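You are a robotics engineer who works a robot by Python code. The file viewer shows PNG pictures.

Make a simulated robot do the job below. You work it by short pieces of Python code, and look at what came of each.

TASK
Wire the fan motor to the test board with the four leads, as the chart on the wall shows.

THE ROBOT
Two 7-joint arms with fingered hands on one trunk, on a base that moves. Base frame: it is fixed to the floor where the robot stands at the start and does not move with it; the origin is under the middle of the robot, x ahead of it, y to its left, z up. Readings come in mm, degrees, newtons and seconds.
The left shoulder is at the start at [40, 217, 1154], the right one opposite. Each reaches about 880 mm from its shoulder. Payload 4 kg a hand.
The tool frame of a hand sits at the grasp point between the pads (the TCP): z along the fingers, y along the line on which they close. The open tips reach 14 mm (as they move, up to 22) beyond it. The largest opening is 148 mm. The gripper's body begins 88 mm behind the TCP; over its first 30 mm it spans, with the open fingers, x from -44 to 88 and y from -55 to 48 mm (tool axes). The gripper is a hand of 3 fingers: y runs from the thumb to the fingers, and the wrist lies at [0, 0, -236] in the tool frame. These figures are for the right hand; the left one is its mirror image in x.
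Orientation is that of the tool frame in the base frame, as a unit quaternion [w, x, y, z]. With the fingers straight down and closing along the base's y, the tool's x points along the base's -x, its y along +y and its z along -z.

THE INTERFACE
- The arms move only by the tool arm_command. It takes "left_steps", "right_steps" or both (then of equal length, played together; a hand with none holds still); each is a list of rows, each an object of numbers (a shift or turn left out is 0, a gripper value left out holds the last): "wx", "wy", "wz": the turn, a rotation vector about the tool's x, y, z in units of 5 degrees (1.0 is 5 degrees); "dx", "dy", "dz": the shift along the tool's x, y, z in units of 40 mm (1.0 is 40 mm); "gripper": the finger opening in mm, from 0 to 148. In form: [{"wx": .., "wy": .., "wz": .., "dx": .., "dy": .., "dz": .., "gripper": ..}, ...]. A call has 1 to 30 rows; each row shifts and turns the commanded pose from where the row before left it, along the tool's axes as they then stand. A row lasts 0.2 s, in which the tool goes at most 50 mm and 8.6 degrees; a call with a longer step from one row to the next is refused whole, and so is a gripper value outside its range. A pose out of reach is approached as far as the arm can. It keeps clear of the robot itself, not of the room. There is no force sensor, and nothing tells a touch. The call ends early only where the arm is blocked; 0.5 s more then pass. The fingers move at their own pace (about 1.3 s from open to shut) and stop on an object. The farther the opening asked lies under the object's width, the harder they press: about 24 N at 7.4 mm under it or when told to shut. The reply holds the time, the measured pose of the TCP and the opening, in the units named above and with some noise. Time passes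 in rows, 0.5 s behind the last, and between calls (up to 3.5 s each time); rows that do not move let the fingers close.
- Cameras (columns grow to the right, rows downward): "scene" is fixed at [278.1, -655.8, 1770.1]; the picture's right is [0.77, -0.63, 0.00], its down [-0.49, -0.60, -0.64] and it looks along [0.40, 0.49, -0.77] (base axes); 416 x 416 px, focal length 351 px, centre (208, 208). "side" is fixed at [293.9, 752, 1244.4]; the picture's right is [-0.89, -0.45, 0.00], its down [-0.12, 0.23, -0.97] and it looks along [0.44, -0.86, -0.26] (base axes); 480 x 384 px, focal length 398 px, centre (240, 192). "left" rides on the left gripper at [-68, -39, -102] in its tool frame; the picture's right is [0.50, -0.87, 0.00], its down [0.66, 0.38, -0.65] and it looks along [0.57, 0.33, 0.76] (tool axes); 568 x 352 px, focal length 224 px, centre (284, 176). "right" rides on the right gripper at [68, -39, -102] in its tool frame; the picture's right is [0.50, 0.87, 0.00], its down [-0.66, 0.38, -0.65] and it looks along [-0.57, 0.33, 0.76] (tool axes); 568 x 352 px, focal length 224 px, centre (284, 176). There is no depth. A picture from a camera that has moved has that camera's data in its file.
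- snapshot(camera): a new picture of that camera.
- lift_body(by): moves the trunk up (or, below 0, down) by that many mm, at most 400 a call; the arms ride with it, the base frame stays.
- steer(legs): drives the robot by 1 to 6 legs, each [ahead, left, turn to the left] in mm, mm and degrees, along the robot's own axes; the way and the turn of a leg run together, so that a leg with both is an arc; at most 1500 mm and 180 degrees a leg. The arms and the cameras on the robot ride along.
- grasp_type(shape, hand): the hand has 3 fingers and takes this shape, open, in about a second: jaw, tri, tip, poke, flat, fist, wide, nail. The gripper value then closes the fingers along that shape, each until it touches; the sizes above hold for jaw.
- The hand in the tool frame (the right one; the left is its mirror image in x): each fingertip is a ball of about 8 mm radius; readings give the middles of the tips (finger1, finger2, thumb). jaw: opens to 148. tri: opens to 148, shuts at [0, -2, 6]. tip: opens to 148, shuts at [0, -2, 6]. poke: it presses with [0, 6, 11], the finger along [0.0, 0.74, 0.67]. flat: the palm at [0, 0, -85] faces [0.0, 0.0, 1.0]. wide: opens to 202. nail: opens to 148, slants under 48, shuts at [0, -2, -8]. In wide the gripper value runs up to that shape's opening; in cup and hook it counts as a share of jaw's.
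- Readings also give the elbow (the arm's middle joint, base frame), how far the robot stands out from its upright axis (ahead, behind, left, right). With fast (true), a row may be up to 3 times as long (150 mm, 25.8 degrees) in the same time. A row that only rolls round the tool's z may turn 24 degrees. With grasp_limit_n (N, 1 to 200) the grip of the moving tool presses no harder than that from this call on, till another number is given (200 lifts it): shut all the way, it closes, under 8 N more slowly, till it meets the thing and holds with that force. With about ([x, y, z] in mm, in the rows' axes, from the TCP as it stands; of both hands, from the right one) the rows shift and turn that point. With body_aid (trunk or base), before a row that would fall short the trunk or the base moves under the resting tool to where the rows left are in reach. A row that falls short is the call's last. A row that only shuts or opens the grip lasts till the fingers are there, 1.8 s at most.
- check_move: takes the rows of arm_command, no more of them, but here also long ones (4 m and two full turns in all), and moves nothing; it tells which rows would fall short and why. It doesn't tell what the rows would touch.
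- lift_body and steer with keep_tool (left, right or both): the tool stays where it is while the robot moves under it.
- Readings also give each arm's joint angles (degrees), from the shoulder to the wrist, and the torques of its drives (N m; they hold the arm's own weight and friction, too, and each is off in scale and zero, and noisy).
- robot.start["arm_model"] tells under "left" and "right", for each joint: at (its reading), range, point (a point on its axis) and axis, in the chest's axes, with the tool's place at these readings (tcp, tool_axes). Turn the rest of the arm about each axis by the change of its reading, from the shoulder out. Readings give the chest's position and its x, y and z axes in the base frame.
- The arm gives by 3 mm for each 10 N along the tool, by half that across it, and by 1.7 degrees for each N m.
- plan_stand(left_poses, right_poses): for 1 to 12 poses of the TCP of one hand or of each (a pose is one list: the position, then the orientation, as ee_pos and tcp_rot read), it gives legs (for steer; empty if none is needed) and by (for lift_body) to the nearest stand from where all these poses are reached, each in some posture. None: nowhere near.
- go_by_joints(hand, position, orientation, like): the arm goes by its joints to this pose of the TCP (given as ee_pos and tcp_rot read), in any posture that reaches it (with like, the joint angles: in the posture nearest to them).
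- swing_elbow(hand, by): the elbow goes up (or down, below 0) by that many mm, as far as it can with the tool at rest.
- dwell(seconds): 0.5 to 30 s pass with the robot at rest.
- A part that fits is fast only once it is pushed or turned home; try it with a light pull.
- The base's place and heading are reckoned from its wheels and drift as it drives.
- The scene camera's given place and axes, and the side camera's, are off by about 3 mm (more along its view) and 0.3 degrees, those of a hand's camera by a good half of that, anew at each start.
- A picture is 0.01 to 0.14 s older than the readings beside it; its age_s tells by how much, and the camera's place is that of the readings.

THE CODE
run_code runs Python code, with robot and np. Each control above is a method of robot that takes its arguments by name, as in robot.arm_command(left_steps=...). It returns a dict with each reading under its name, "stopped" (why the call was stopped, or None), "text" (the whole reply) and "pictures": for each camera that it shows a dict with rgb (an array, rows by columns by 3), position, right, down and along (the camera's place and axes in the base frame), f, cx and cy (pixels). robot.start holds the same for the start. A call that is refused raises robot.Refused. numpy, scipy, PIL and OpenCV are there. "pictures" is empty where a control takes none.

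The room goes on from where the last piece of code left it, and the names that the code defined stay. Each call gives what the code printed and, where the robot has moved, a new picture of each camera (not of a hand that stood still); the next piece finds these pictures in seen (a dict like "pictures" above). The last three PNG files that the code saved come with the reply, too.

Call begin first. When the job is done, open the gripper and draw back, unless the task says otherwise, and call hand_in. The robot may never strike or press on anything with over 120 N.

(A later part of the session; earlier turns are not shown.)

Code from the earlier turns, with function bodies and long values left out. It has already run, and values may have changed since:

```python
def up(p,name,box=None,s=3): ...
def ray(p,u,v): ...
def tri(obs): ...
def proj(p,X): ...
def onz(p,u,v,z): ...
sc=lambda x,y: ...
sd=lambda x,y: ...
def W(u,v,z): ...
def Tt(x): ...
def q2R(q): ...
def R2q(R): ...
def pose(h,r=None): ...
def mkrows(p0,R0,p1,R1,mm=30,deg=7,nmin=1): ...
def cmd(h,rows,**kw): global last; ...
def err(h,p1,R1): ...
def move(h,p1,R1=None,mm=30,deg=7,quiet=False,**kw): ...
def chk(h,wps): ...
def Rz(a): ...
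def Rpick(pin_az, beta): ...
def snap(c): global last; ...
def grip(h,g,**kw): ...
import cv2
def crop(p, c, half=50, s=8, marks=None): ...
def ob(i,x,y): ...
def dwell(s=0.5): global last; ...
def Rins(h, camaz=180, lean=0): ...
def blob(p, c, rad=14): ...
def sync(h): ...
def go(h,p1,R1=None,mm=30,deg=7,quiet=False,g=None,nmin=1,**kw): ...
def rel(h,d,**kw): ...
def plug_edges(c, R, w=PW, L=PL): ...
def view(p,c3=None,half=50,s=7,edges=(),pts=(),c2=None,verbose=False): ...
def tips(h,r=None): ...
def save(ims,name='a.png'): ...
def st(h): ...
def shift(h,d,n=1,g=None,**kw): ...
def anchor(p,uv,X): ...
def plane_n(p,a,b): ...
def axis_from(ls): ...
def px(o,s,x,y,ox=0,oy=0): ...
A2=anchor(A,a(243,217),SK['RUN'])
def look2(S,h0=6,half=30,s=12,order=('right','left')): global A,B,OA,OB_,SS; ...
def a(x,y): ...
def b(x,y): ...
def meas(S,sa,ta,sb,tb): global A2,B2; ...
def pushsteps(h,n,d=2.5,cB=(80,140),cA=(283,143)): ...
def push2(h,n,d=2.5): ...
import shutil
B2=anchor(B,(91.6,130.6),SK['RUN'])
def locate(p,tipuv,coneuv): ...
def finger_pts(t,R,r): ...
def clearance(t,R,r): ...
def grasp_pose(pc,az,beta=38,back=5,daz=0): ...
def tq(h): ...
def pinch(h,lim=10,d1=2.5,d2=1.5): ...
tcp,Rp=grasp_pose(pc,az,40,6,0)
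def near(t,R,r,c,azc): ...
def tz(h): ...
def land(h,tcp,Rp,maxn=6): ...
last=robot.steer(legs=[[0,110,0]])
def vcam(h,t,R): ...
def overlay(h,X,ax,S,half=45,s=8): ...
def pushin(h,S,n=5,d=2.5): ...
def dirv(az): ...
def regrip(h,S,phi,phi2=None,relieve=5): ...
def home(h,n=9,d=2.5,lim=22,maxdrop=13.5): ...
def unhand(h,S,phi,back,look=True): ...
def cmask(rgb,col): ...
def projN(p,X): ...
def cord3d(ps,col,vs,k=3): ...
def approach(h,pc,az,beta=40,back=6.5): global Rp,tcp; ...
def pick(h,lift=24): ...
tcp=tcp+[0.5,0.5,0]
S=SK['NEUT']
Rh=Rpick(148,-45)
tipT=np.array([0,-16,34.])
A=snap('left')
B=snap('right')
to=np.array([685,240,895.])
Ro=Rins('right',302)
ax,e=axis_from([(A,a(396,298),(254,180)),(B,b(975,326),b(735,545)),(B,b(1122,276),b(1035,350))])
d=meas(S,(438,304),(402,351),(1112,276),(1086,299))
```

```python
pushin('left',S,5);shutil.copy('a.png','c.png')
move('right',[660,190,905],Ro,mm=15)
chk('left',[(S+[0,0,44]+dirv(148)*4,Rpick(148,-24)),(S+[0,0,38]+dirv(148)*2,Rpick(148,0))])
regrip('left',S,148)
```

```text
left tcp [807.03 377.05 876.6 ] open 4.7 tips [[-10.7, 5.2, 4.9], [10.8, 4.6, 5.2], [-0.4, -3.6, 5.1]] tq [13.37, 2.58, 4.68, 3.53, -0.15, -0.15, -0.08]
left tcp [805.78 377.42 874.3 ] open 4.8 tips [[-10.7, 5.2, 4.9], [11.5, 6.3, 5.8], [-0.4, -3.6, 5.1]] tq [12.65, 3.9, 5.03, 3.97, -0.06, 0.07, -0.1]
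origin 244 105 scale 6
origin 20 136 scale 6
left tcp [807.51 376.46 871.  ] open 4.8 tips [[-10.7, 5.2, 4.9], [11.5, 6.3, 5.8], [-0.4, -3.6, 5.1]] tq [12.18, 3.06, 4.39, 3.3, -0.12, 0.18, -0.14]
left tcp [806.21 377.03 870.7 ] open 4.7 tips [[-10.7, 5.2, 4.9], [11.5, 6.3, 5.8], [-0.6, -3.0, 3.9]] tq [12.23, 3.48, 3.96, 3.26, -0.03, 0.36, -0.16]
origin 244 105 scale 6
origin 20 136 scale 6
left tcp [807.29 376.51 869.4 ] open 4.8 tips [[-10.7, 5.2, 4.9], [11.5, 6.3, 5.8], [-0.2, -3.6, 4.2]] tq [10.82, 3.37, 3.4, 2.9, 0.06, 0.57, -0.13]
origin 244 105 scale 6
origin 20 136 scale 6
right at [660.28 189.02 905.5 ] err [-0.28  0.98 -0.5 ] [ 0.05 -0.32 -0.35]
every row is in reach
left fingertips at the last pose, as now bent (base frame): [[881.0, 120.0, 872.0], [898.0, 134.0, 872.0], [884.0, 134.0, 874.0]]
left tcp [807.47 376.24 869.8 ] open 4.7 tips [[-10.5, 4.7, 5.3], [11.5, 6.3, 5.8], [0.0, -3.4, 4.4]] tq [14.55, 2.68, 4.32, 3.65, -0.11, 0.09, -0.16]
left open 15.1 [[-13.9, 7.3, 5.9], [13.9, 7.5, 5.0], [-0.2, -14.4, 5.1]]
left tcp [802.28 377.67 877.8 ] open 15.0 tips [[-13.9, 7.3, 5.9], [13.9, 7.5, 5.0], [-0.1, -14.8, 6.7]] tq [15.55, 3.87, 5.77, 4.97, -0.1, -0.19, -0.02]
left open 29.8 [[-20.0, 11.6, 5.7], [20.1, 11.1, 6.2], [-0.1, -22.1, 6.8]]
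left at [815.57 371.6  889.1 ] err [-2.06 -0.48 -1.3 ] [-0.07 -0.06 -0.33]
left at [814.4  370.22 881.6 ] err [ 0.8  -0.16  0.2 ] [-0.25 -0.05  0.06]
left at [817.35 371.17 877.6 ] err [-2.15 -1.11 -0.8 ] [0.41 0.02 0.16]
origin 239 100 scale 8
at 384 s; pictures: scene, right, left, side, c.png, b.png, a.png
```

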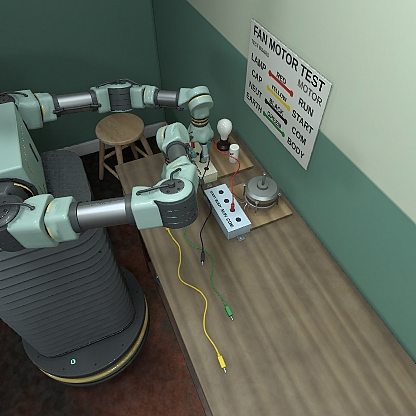

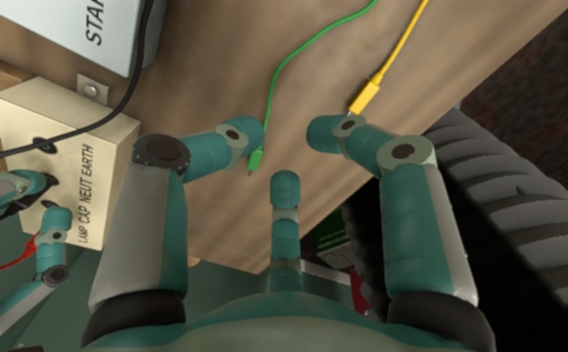

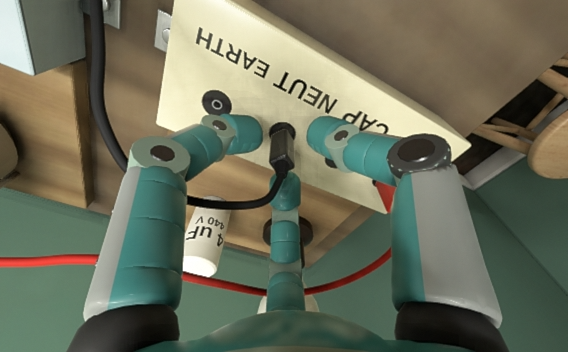

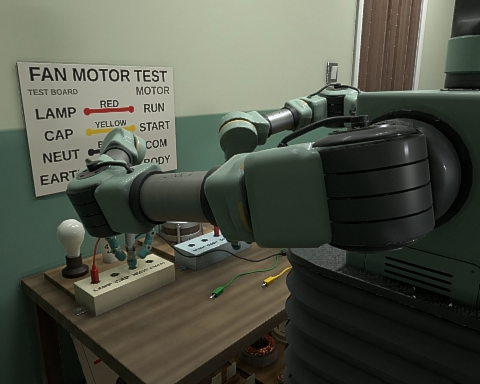

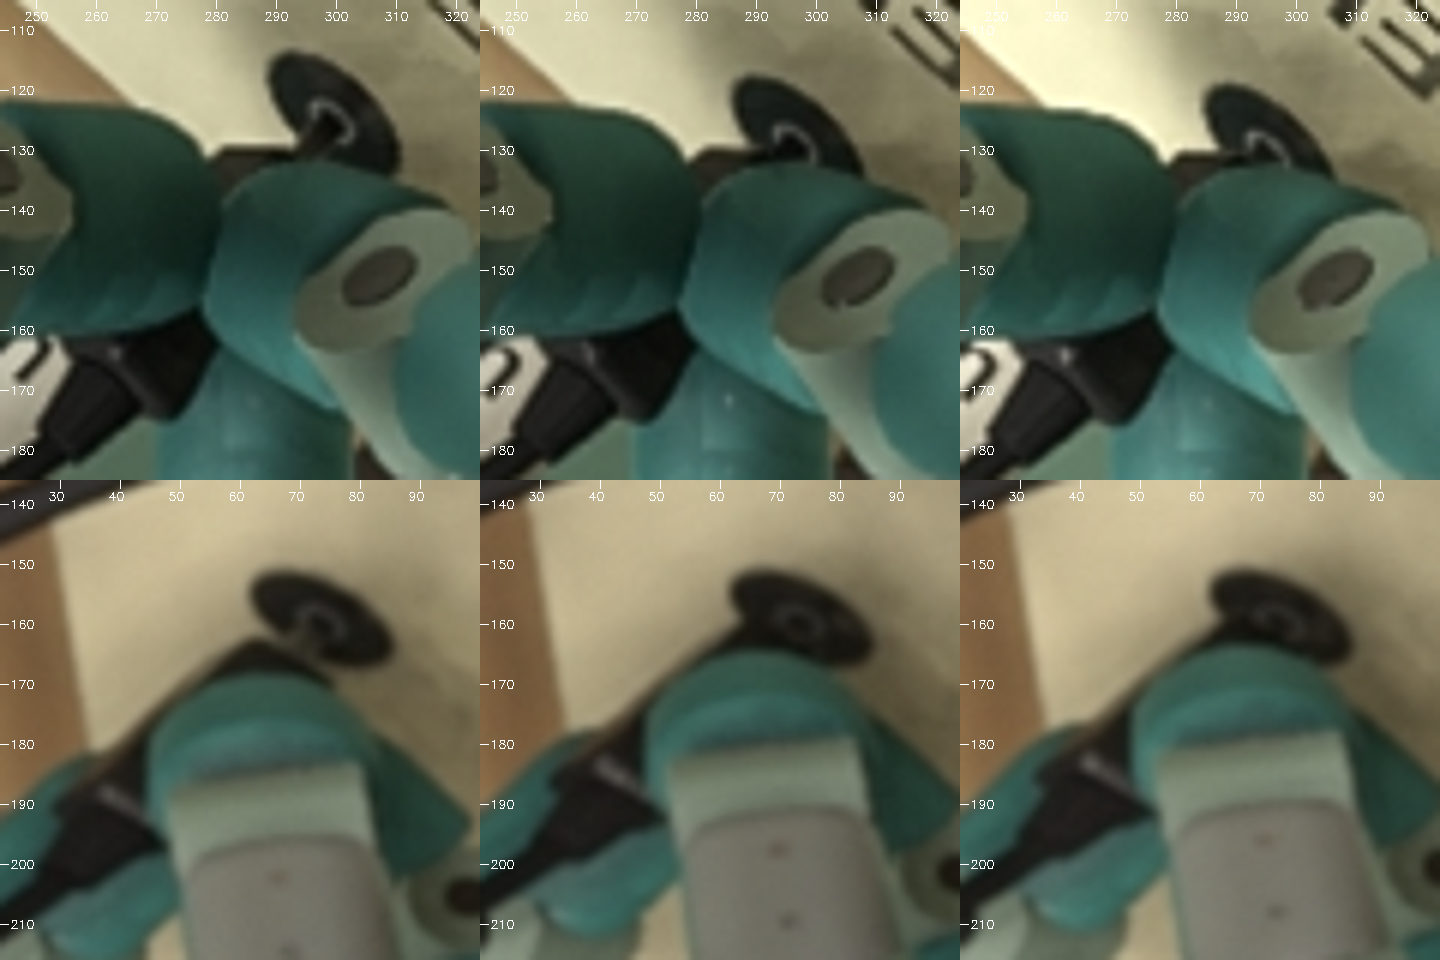

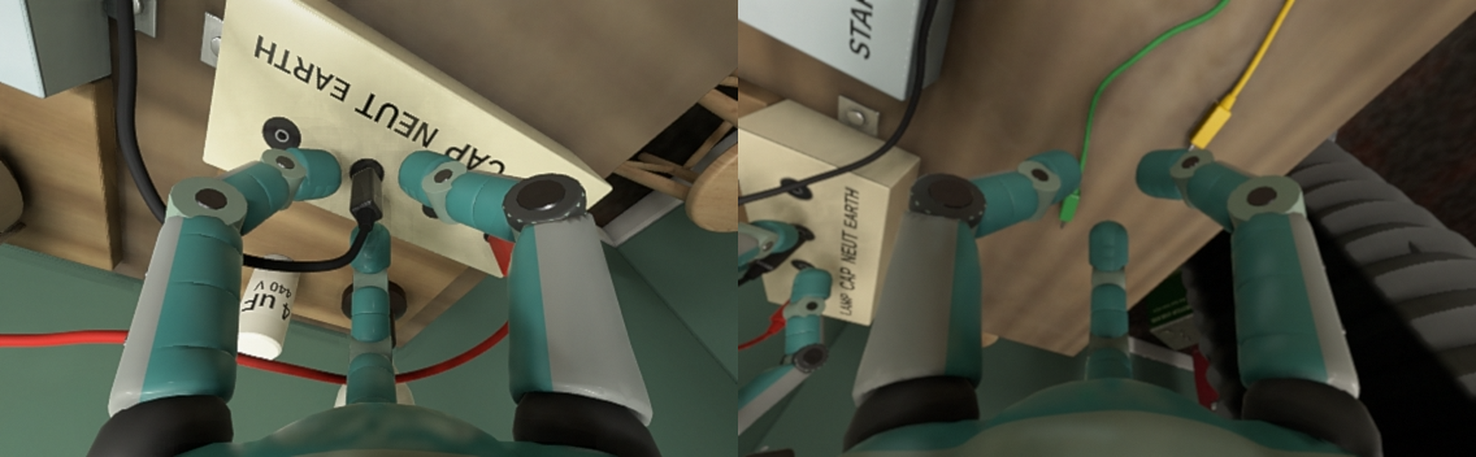

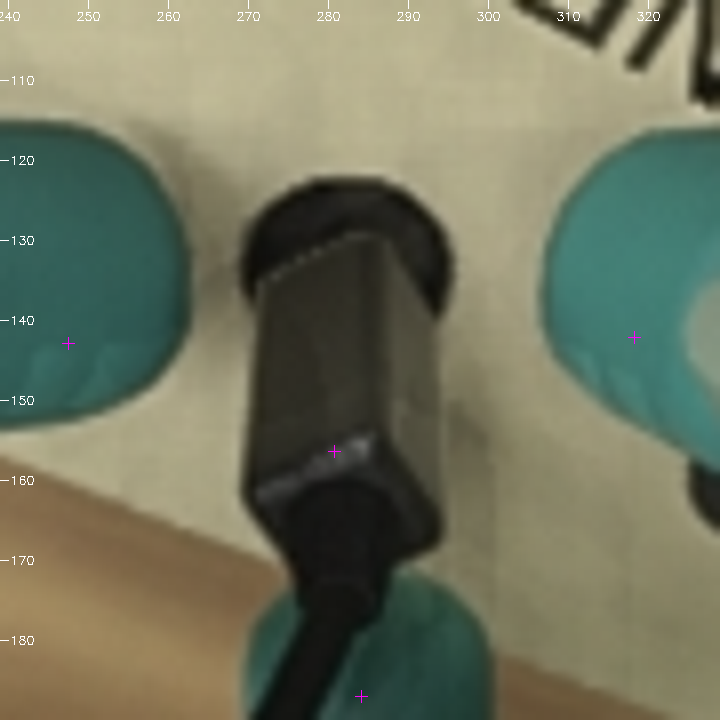

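```python
back=home('left',11,maxdrop=15.5)
```

```text
left tcp [817.44 370.88 877.3 ] open 4.5 tips [[-9.9, 4.7, 5.8], [12.2, 4.4, 5.6], [0.2, -8.2, 4.8]] tq [20.56, 0.93, 5.59, 2.86, 0.0, 0.35, -0.11]
travel,torque drop [(1.3, 2.2), (1.6, 3.5), (3.0, 5.6), (3.5, 7.5), (7.4, 6.6), (7.6, 7.8), (9.0, 10.2), (9.5, 12.1), (9.5, 13.2), (9.9, 14.9), (9.1, 16.2)]
left tcp [816.19 370.53 868.2 ] open 7.1 tips [[-9.7, 3.3, 4.7], [11.5, 2.8, 4.3], [-0.3, -7.7, 4.2]] tq [4.37, -2.08, -0.19, 0.55, -0.02, -1.03, -0.17]
at 393 s; pictures: scene, left, side, a.png
```

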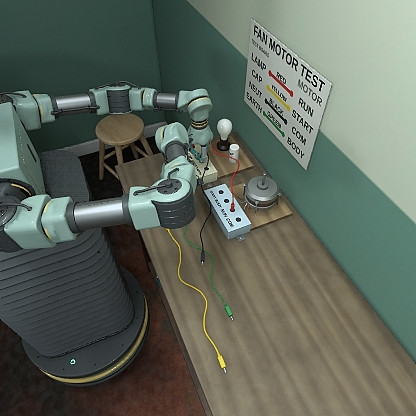

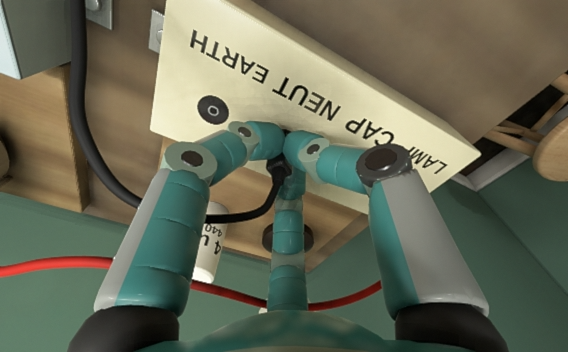

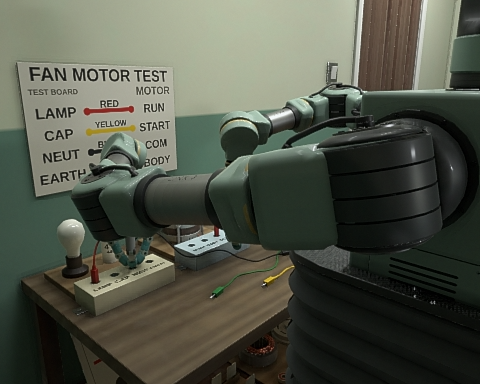

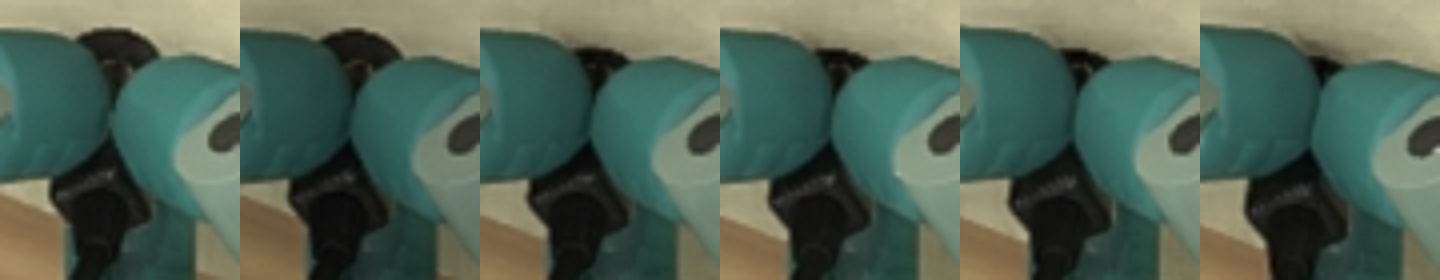

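```python
unhand('left',S,148,back-1.5);shutil.copy('a.png','b.png')
shift('left',dirv(160)*60+[0,0,30],6)
move('left',[680,450,960],Rpick(130,-20))
move('right',[640,20,920],Rins('right',230));grip('right',60);dwell()
A=snap('right');up(A,'a.png',None,2.5)
```

```text
left tcp [816.81 370.18 868.2 ] open 6.8 tips [[-9.7, 3.3, 4.7], [11.5, 2.8, 4.3], [-0.3, -7.7, 4.2]] tq [18.36, 0.16, 5.47, 3.21, -0.18, -0.6, -0.07]
left open 34.6 [[-21.0, 11.9, 6.0], [22.9, 12.7, 6.4], [0.0, -24.1, 5.8]]
left tcp [818.39 370.12 875.5 ] open 33.8 tips [[-21.0, 12.1, 4.8], [21.4, 12.6, 5.1], [0.0, -24.1, 5.8]] tq [20.72, -0.54, 5.52, 2.74, 0.08, 0.21, -0.11]
left at [811.86 370.74 890.5 ] err [ 1.65  0.38 -0.7 ] [ 0.1  -0.15 -0.12]
left at [802.51 380.13 884.8 ] err [-0.88 -1.59  1.  ] [-0.05  0.12  0.16]
origin 245 83 scale 8
origin -5 144 scale 8
left tcp [745.08 398.3  914.4 ] open 33.5 tips [[-21.0, 12.1, 4.8], [20.6, 10.2, 4.8], [0.0, -24.1, 5.8]] tq [14.39, 3.75, 5.77, 3.48, -0.29, -0.23, 0.0]
left at [679.55 449.42 960.4 ] err [ 0.45  0.58 -0.4 ] [ 0.05 -0.1   0.12]
right at [638.64  19.59 918.7 ] err [1.36 0.41 1.3 ] [ 0.04 -0.11 -0.01]
right open 59.1 [[33.5, 18.8, 6.3], [-32.3, 19.1, 6.8], [-0.5, -37.2, 6.0]]
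at 409 s; pictures: scene, right, left, side, b.png, a.png
```

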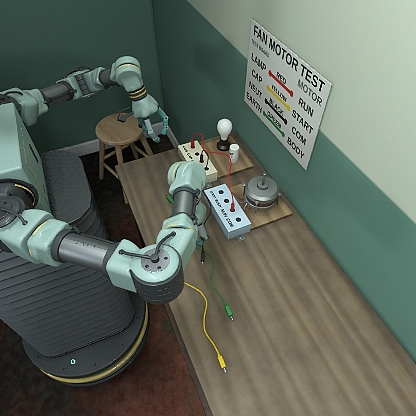

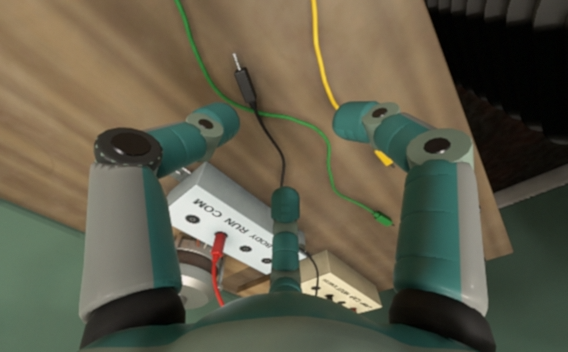

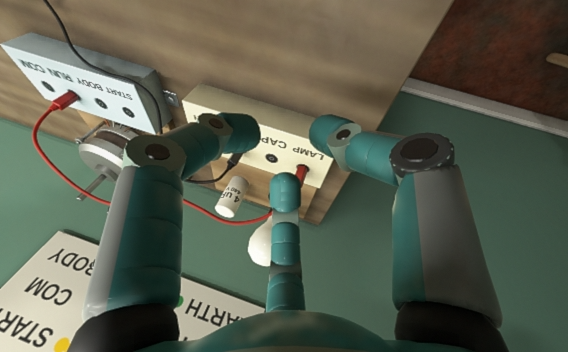

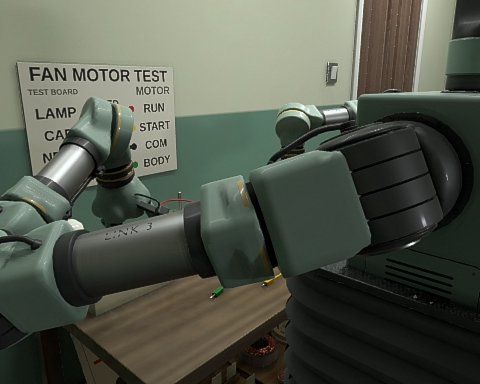

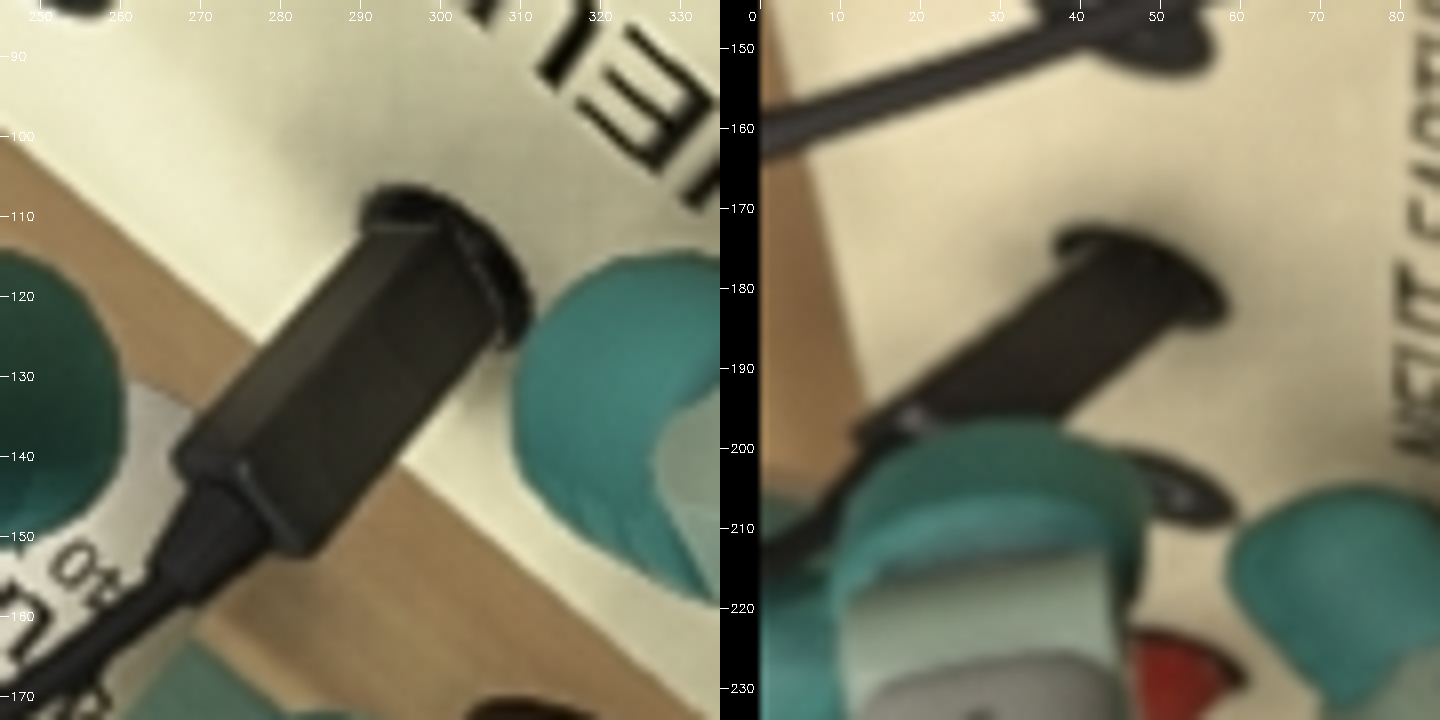

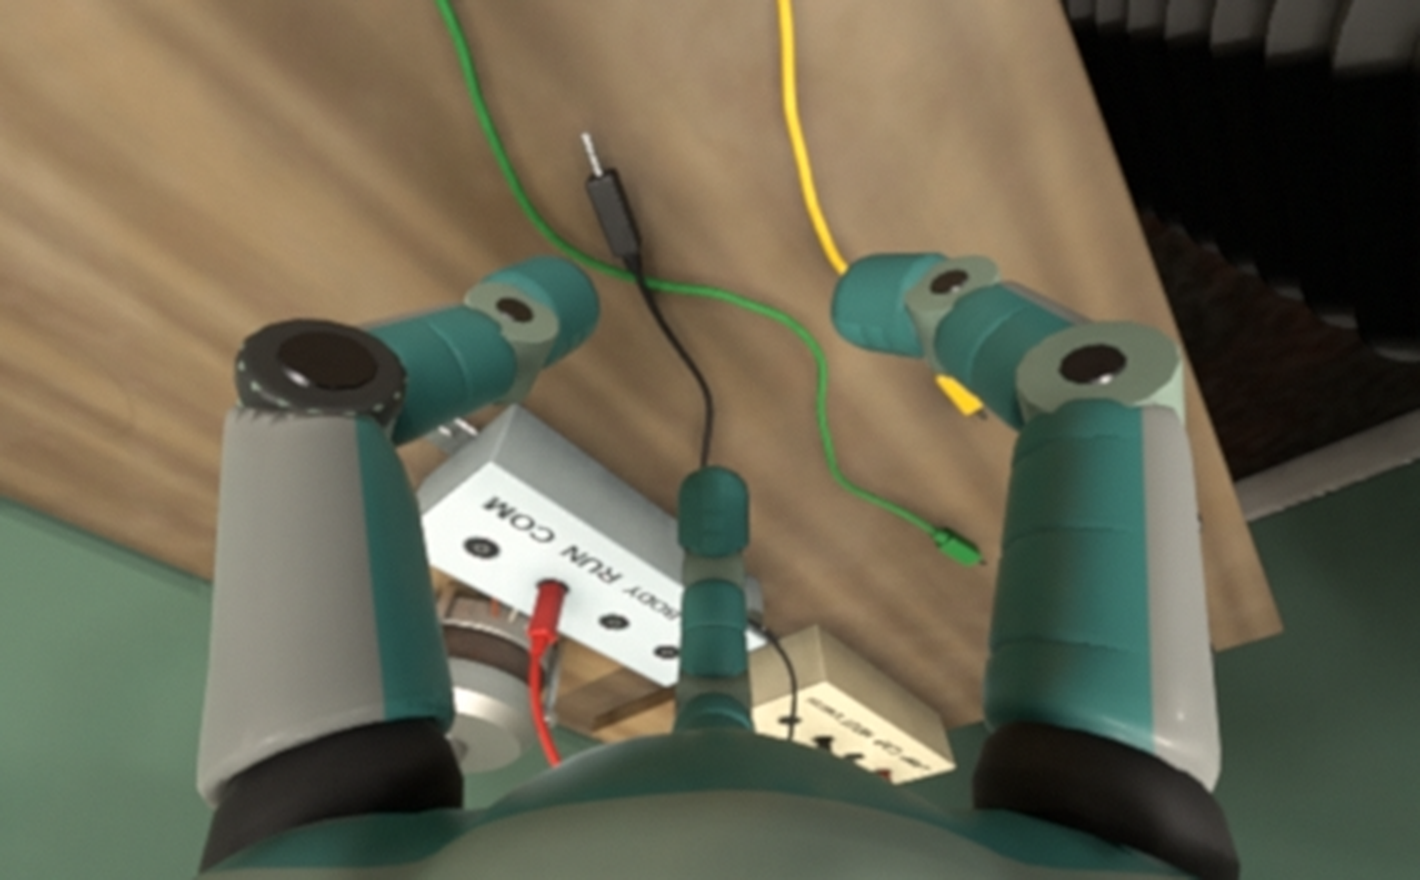

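```python
def topmap(p,u0,u1,v0,v1,z=803,s=4):
    # picture resampled as a plan view: u up, v to the left
    uu,vv=np.meshgrid(np.arange(u1,u0,-1/s),np.arange(v1,v0,-1/s),indexing='ij')
    q,zz=projN(p,np.c_[uu.ravel(),vv.ravel(),np.full(uu.size,z)])
    im=cv2.remap(p['rgb'],(q[:,0]-.5).reshape(uu.shape).astype(np.float32),(q[:,1]-.5).reshape(uu.shape).astype(np.float32),cv2.INTER_CUBIC)
    for u in range(int(np.ceil(u0/20))*20,int(u1),20):
        y=int((u1-u)*s);cv2.line(im,(0,y),(8,y),(255,255,255),1);cv2.putText(im,str(u),(10,y+4),0,0.4,(255,255,255),1)
    for v in range(int(np.ceil(v0/20))*20,int(v1),20):
        x=int((v1-v)*s);cv2.line(im,(x,0),(x,8),(255,255,255),1);cv2.putText(im,str(v),(x-10,20),0,0.4,(255,255,255),1)
    return im
move('right',[690,0,880],Rins('right',180,-12));grip('right',100);dwell()
A=snap('right');up(A,'b.png',None,2);save([topmap(A,560,760,-110,130,804,5)])
```

```text
right at [690.61   0.16 881.5 ] err [-0.61 -0.16 -1.5 ] [-0.27  0.01  0.46]
right open 98.3 [[51.0, 29.5, 4.9], [-50.5, 28.4, 5.8], [-0.3, -57.8, 5.9]]
at 413 s; pictures: scene, right, side, b.png, a.png
```

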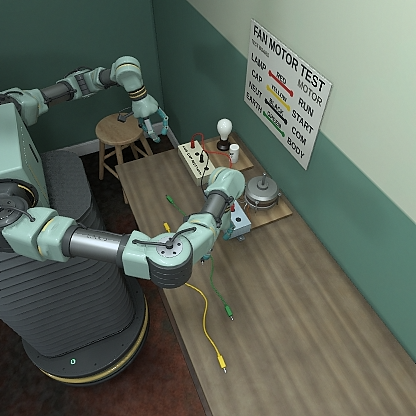

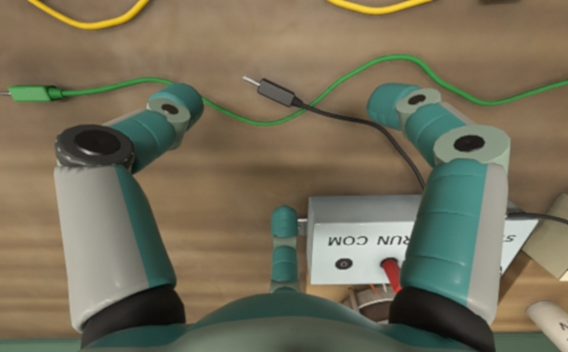

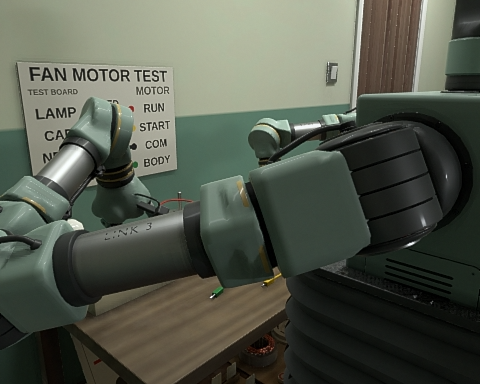

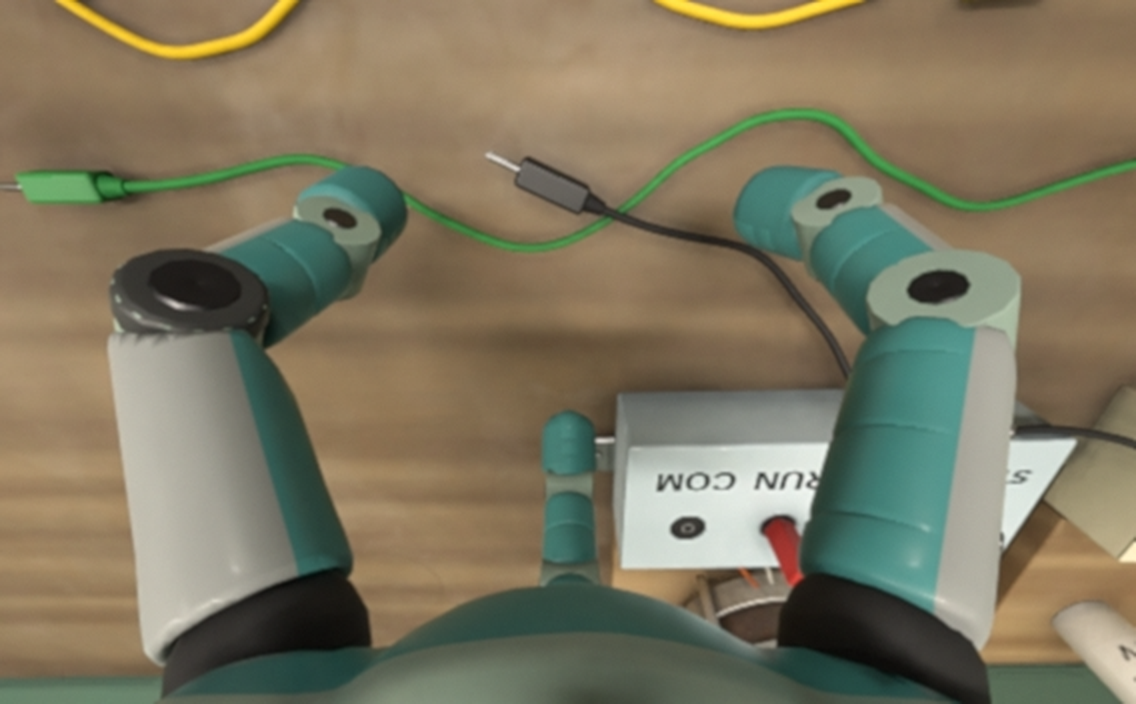

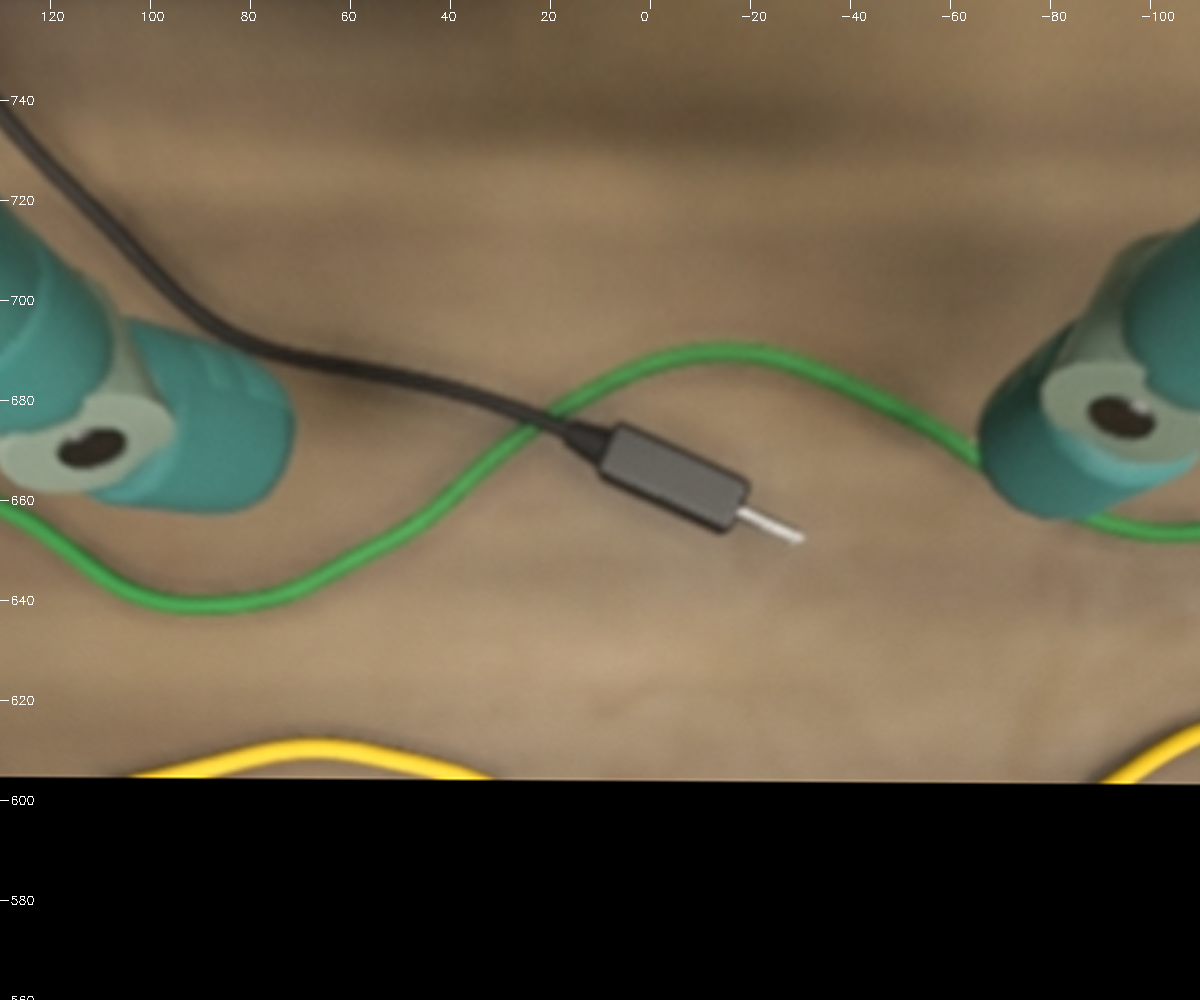

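```python
grip('right',148)
Rw=Rins('right',180,-8);f2=np.array(last['right_fingertips'][1]);print(f2)
move('right',np.array([677,-11,835])-Rw@f2,Rw,mm=15);dwell()
A=snap('right');v1=view(A,None,60,4,(),[tips('right')[1],[677,-11,808]],c2=(285,205))
move('right',np.array([677,-11,815])-Rw@f2,Rw,mm=5);print(tq('right'),tips('right')[1])
shift('right',[0,0,810-tips('right')[1][2]]);print(tips('right')[1])
ims=[v1]
for i in range(2):
    shift('right',[-13,5,0],4);print(tips('right')[1])
    A=snap('right');ims.append(view(A,None,60,4,(),tips('right'),c2=(285,205)))
save(ims)
```

```text
right open 147.0 [[71.5, 41.2, 5.7], [-71.0, 40.2, 5.7], [-0.8, -82.6, 6.4]]
[-71.   40.2   5.7]
right at [595.77  -9.76 851.8 ] err [ 1.23 -0.55  0.2 ] [-0.06  0.03 -0.07]
origin 225 145 scale 4
right at [598.17 -10.53 831.5 ] err [-1.17  0.21  0.5 ] [ 0.53  0.19 -0.15]
11.3 [678.23 -11.16 814.78]
right tcp [596.85  -9.55 828.1 ] open 147.0 tips [[71.5, 41.2, 5.7], [-71.0, 40.2, 5.7], [-0.8, -82.6, 6.4]] tq [11.18, 0.58, 8.07, 1.77, 0.06, 0.09, -0.05]
[676.91 -10.18 811.38]
right tcp [585.89  -6.14 827.2 ] open 147.0 tips [[71.5, 41.2, 5.7], [-71.0, 40.2, 5.7], [-0.8, -82.6, 6.4]] tq [10.88, 1.47, 8.33, 2.2, 0.09, 0.22, -0.04]
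[665.98  -6.78 810.64]
origin 225 145 scale 4
right tcp [570.82  -1.83 827.6 ] open 147.0 tips [[71.5, 41.2, 5.7], [-72.1, 41.3, 6.1], [-0.8, -82.6, 6.4]] tq [10.49, 1.49, 8.0, 1.99, 0.13, 0.2, -0.05]
[652.31  -2.06 810.27]
origin 225 145 scale 4
at 420 s; pictures: scene, right, side, a.png
```

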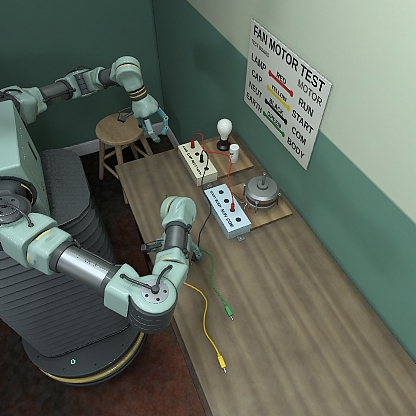

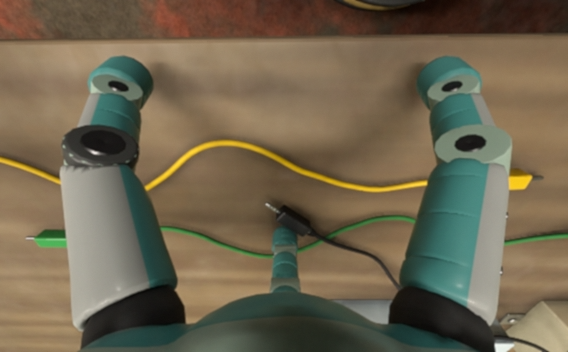

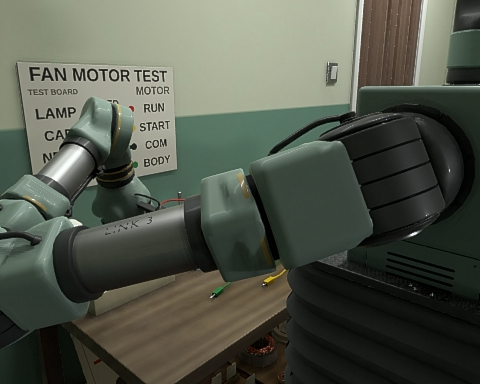

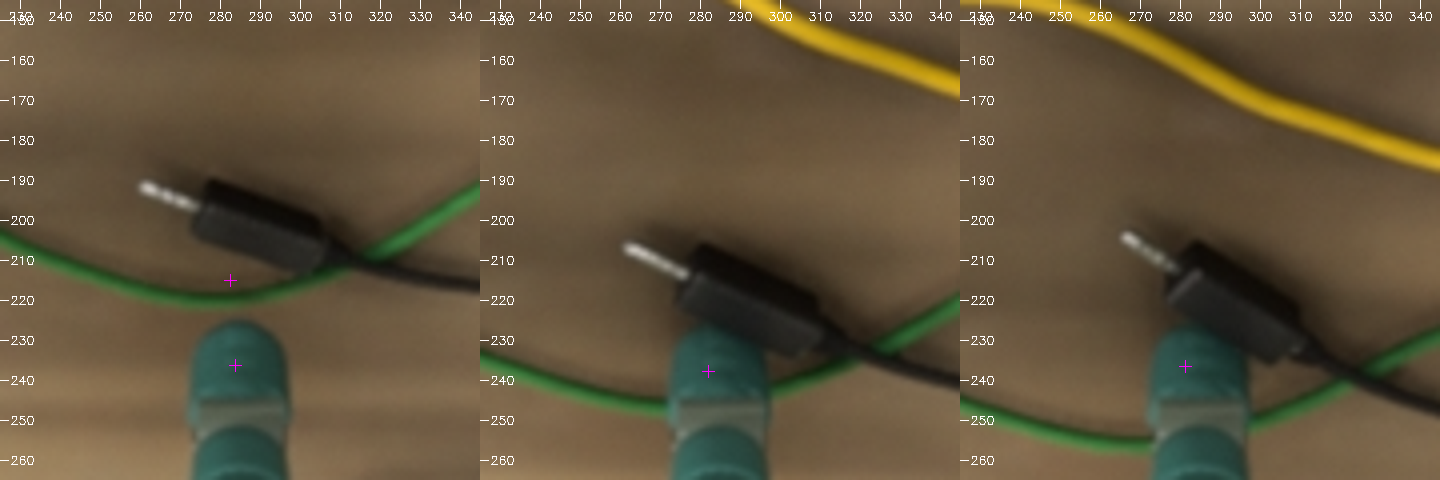

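```python
shift('right',[-8,2,0],3)
shift('right',[3,-2,50],5)
grip('right',100)
move('right',[670,0,880],Rins('right',180,-12));dwell()
A=snap('right');save([topmap(A,570,730,-110,130,805,5)])
```

```text
right tcp [564.46  -0.33 826.7 ] open 147.0 tips [[71.5, 41.2, 5.7], [-72.1, 41.3, 6.1], [-0.8, -82.6, 6.4]] tq [11.18, 1.48, 7.7, 2.03, 0.26, 0.18, -0.14]
right tcp [568.35  -1.92 875.5 ] open 147.0 tips [[71.5, 41.2, 5.7], [-72.1, 41.3, 6.1], [-0.8, -82.6, 6.4]] tq [10.83, 0.15, 7.97, 1.5, 0.19, 0.24, -0.04]
right open 100.3 [[50.0, 29.2, 5.7], [-49.7, 29.1, 6.6], [0.8, -57.9, 5.7]]
right at [669.63   1.12 881.4 ] err [ 0.37 -1.12 -1.4 ] [-0.35 -0.22 -0.01]
at 426 s; pictures: scene, right, side, a.png
```

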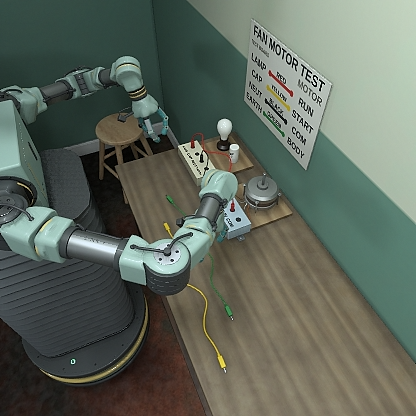

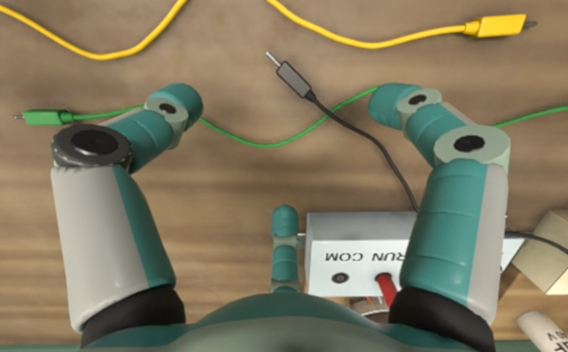

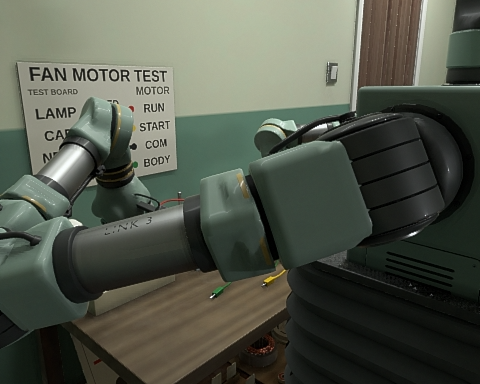

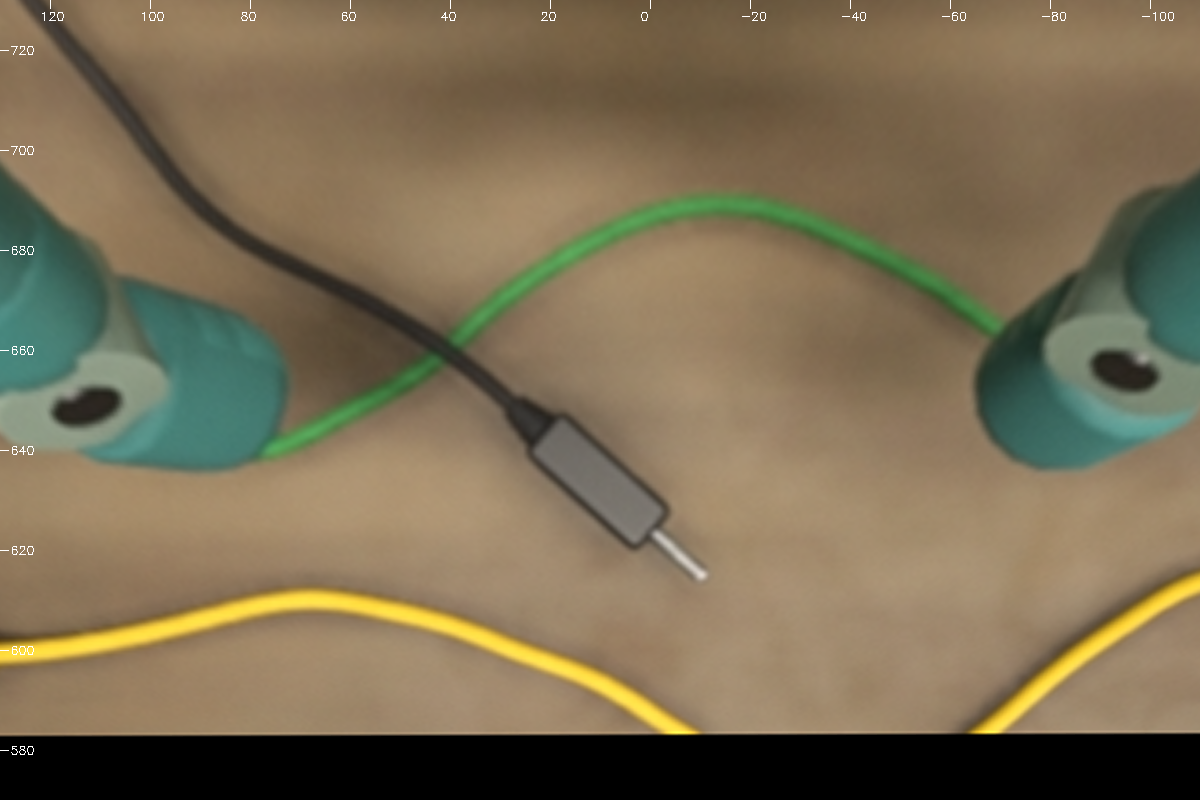

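```python
def locmap(u1,v1,s,tip,cone):
    t=np.array([u1-tip[1]/s,v1-tip[0]/s,805.]);c=np.array([u1-cone[1]/s,v1-cone[0]/s,805.]);dd=t-c;L=np.linalg.norm(dd);dd/=L
    az=np.degrees(np.arctan2(dd[1],dd[0]));ctr=(t+c)/2-dd*3;print('centre',ctr,'az',round(az,1),'len',round(L,1));return ctr,az
def pick(h,lift=24):
    ims=[]
    land(h,tcp,Rp)
    ims.append(view(snap(h),None,60,4,(),(),c2=(284,150)))
    cmd(h,[{'gripper':19}],grasp_limit_n=3);shift(h,[0,0,-2],1);tz(h)
    cmd(h,[{'gripper':0}],grasp_limit_n=3);dwell(1);st(h);tz(h)
    shift(h,[0,0,-3],2);tz(h)
    cmd(h,[{'gripper':0}],grasp_limit_n=10);dwell();st(h);tz(h)
    ims.append(view(snap(h),None,60,4,(),(),c2=(284,150)))
    shift(h,[0,0,14],5);dwell()
    shift(h,[0,0,lift-14],3);dwell(1);st(h);tz(h)
    ims.append(view(snap(h),None,60,4,(),(),c2=(284,150)))
    save(ims)
pc,az=locmap(730,130,5,(706,579),(510,403))
t_,R_=grasp_pose(pc,az,38,6.5);chk('right',[(t_+[0,0,50],R_),(t_,R_)])
v=approach('right',pc,az,38);save([v],'b.png')
```

```text
centre [633.8   10.63 805.  ] az -131.9 len 52.7
every row is in reach
right fingertips at the last pose, as now bent (base frame): [[605.0, -111.0, 794.0], [658.0, -196.0, 794.0], [573.0, -190.0, 848.0]]
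box clearance (np.float64(49.8), 1, np.float64(2.8), 0)
right open 26.5 [[17.0, 10.2, 4.4], [-17.9, 10.2, 5.7], [0.0, -20.9, 6.1]]
right at [636.02  12.39 867.1 ] err [ 0.09  0.81 -0.2 ] [0.19 0.07 0.14]
right at [637.33  12.56 830.5 ] err [-1.21  0.65  0.4 ] [ 0.03 -0.    0.13]
origin 224 90 scale 4
at 432 s; pictures: scene, right, side, b.png
```

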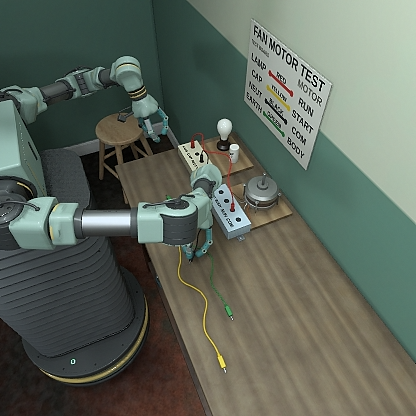

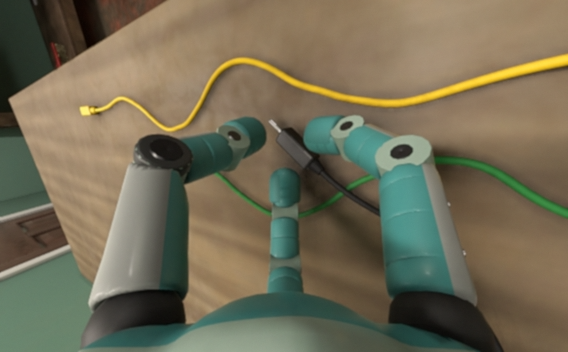

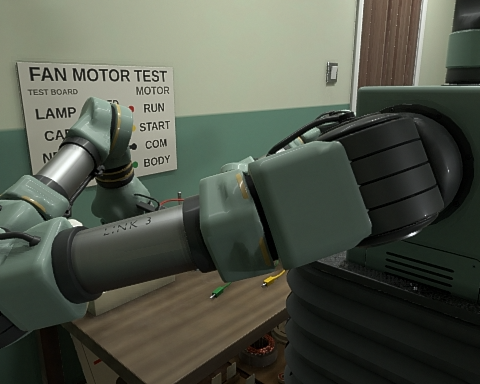

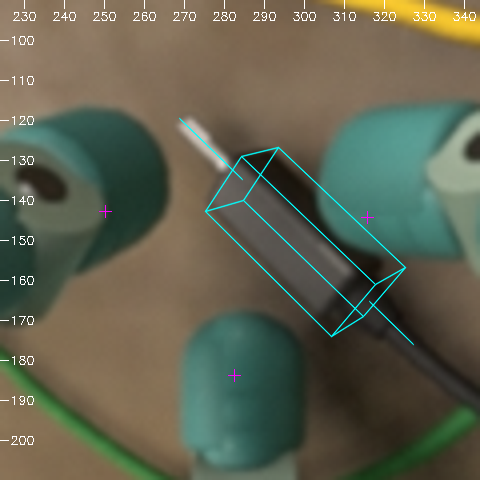

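```python
pick('right')
```

```text
right at [636.2   14.31 824.1 ] err [-0.08 -1.11 -0.2 ] [ 0.03 -0.    0.13]
15.43
right tcp [635.27  14.67 822.  ] open 26.8 tips [[17.9, 11.2, 5.3], [-17.9, 10.2, 5.7], [0.0, -20.9, 6.1]] tq [15.48, -0.45, 7.28, 0.79, 0.07, 0.35, -0.09]
right tcp [635.57  13.61 821.  ] open 26.8 tips [[17.9, 11.2, 5.3], [-17.9, 10.2, 5.7], [0.0, -20.9, 6.1]] tq [15.19, -0.6, 7.29, 0.85, 0.07, 0.33, -0.06]
right tcp [636.1   15.02 818.8 ] open 27.2 tips [[17.6, 9.2, 4.0], [-19.0, 8.2, 6.1], [0.0, -20.9, 6.1]] tq [14.49, -0.78, 6.84, 0.86, 0.15, 0.15, -0.12]
right tcp [636.27  15.17 818.8 ] open 26.3 tips [[17.6, 9.2, 4.0], [-18.1, 8.9, 5.6], [0.0, -20.9, 6.1]] tq [12.76, -0.5, 5.8, 0.64, 0.05, -0.2, -0.17]
contact
   tips z [809.89 809.02 826.81] sep 35.7
origin 224 90 scale 4
right tcp [635.07  15.34 817.4 ] open 19.1 tips [[12.8, 6.0, 5.3], [-13.8, 6.3, 4.1], [0.2, -17.4, 5.9]] tq [13.54, -0.35, 5.91, 0.83, 0.06, -0.09, -0.16]
   tips z [809.52 810.31 823.42] sep 26.6
right tcp [635.8   16.07 816.2 ] open 13.9 tips [[13.3, 5.9, 4.5], [-12.5, 4.8, 3.9], [0.7, -11.3, 5.6]] tq [13.72, -0.09, 6.26, 0.68, 0.1, 0.0, -0.12]
   tips z [808.96 810.23 818.75] sep 25.8
right tcp [635.95  16.64 815.8 ] open 13.4 tips [[12.2, 4.1, 4.4], [-12.6, 4.7, 3.3], [0.0, -12.0, 5.5]] tq [10.79, -0.36, 4.79, 0.79, -0.05, -0.57, -0.13]
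   tips z [809.76 810.35 818.87] sep 24.8
right tcp [637.28  16.71 814.8 ] open 13.7 tips [[12.2, 4.1, 4.4], [-12.1, 5.1, 4.6], [0.0, -12.0, 5.5]] tq [11.15, -0.2, 5.11, 1.06, -0.05, -0.6, -0.08]
   tips z [808.77 808.07 817.88] sep 24.3
origin 224 90 scale 4
right tcp [635.87  14.74 826.  ] open 11.4 tips [[12.2, 4.1, 4.4], [-10.9, 5.0, 4.3], [0.5, -7.5, 3.9]] tq [16.09, -0.04, 7.3, 1.15, 0.19, 0.49, -0.07]
right tcp [635.44  13.68 833.7 ] open 10.9 tips [[12.4, 5.7, 3.7], [-10.7, 6.2, 4.7], [0.5, -7.5, 3.9]] tq [16.15, 0.11, 7.2, 0.9, 0.2, 0.46, -0.11]
right tcp [635.57  13.61 833.7 ] open 12.2 tips [[10.6, 5.9, 4.0], [-10.7, 6.2, 4.7], [0.1, -8.5, 3.5]] tq [15.69, -0.49, 7.28, 0.96, 0.14, 0.43, -0.13]
   tips z [826.91 826.18 836.18] sep 21.3
origin 224 90 scale 4
at 444 s; pictures: scene, right, side, a.png
```

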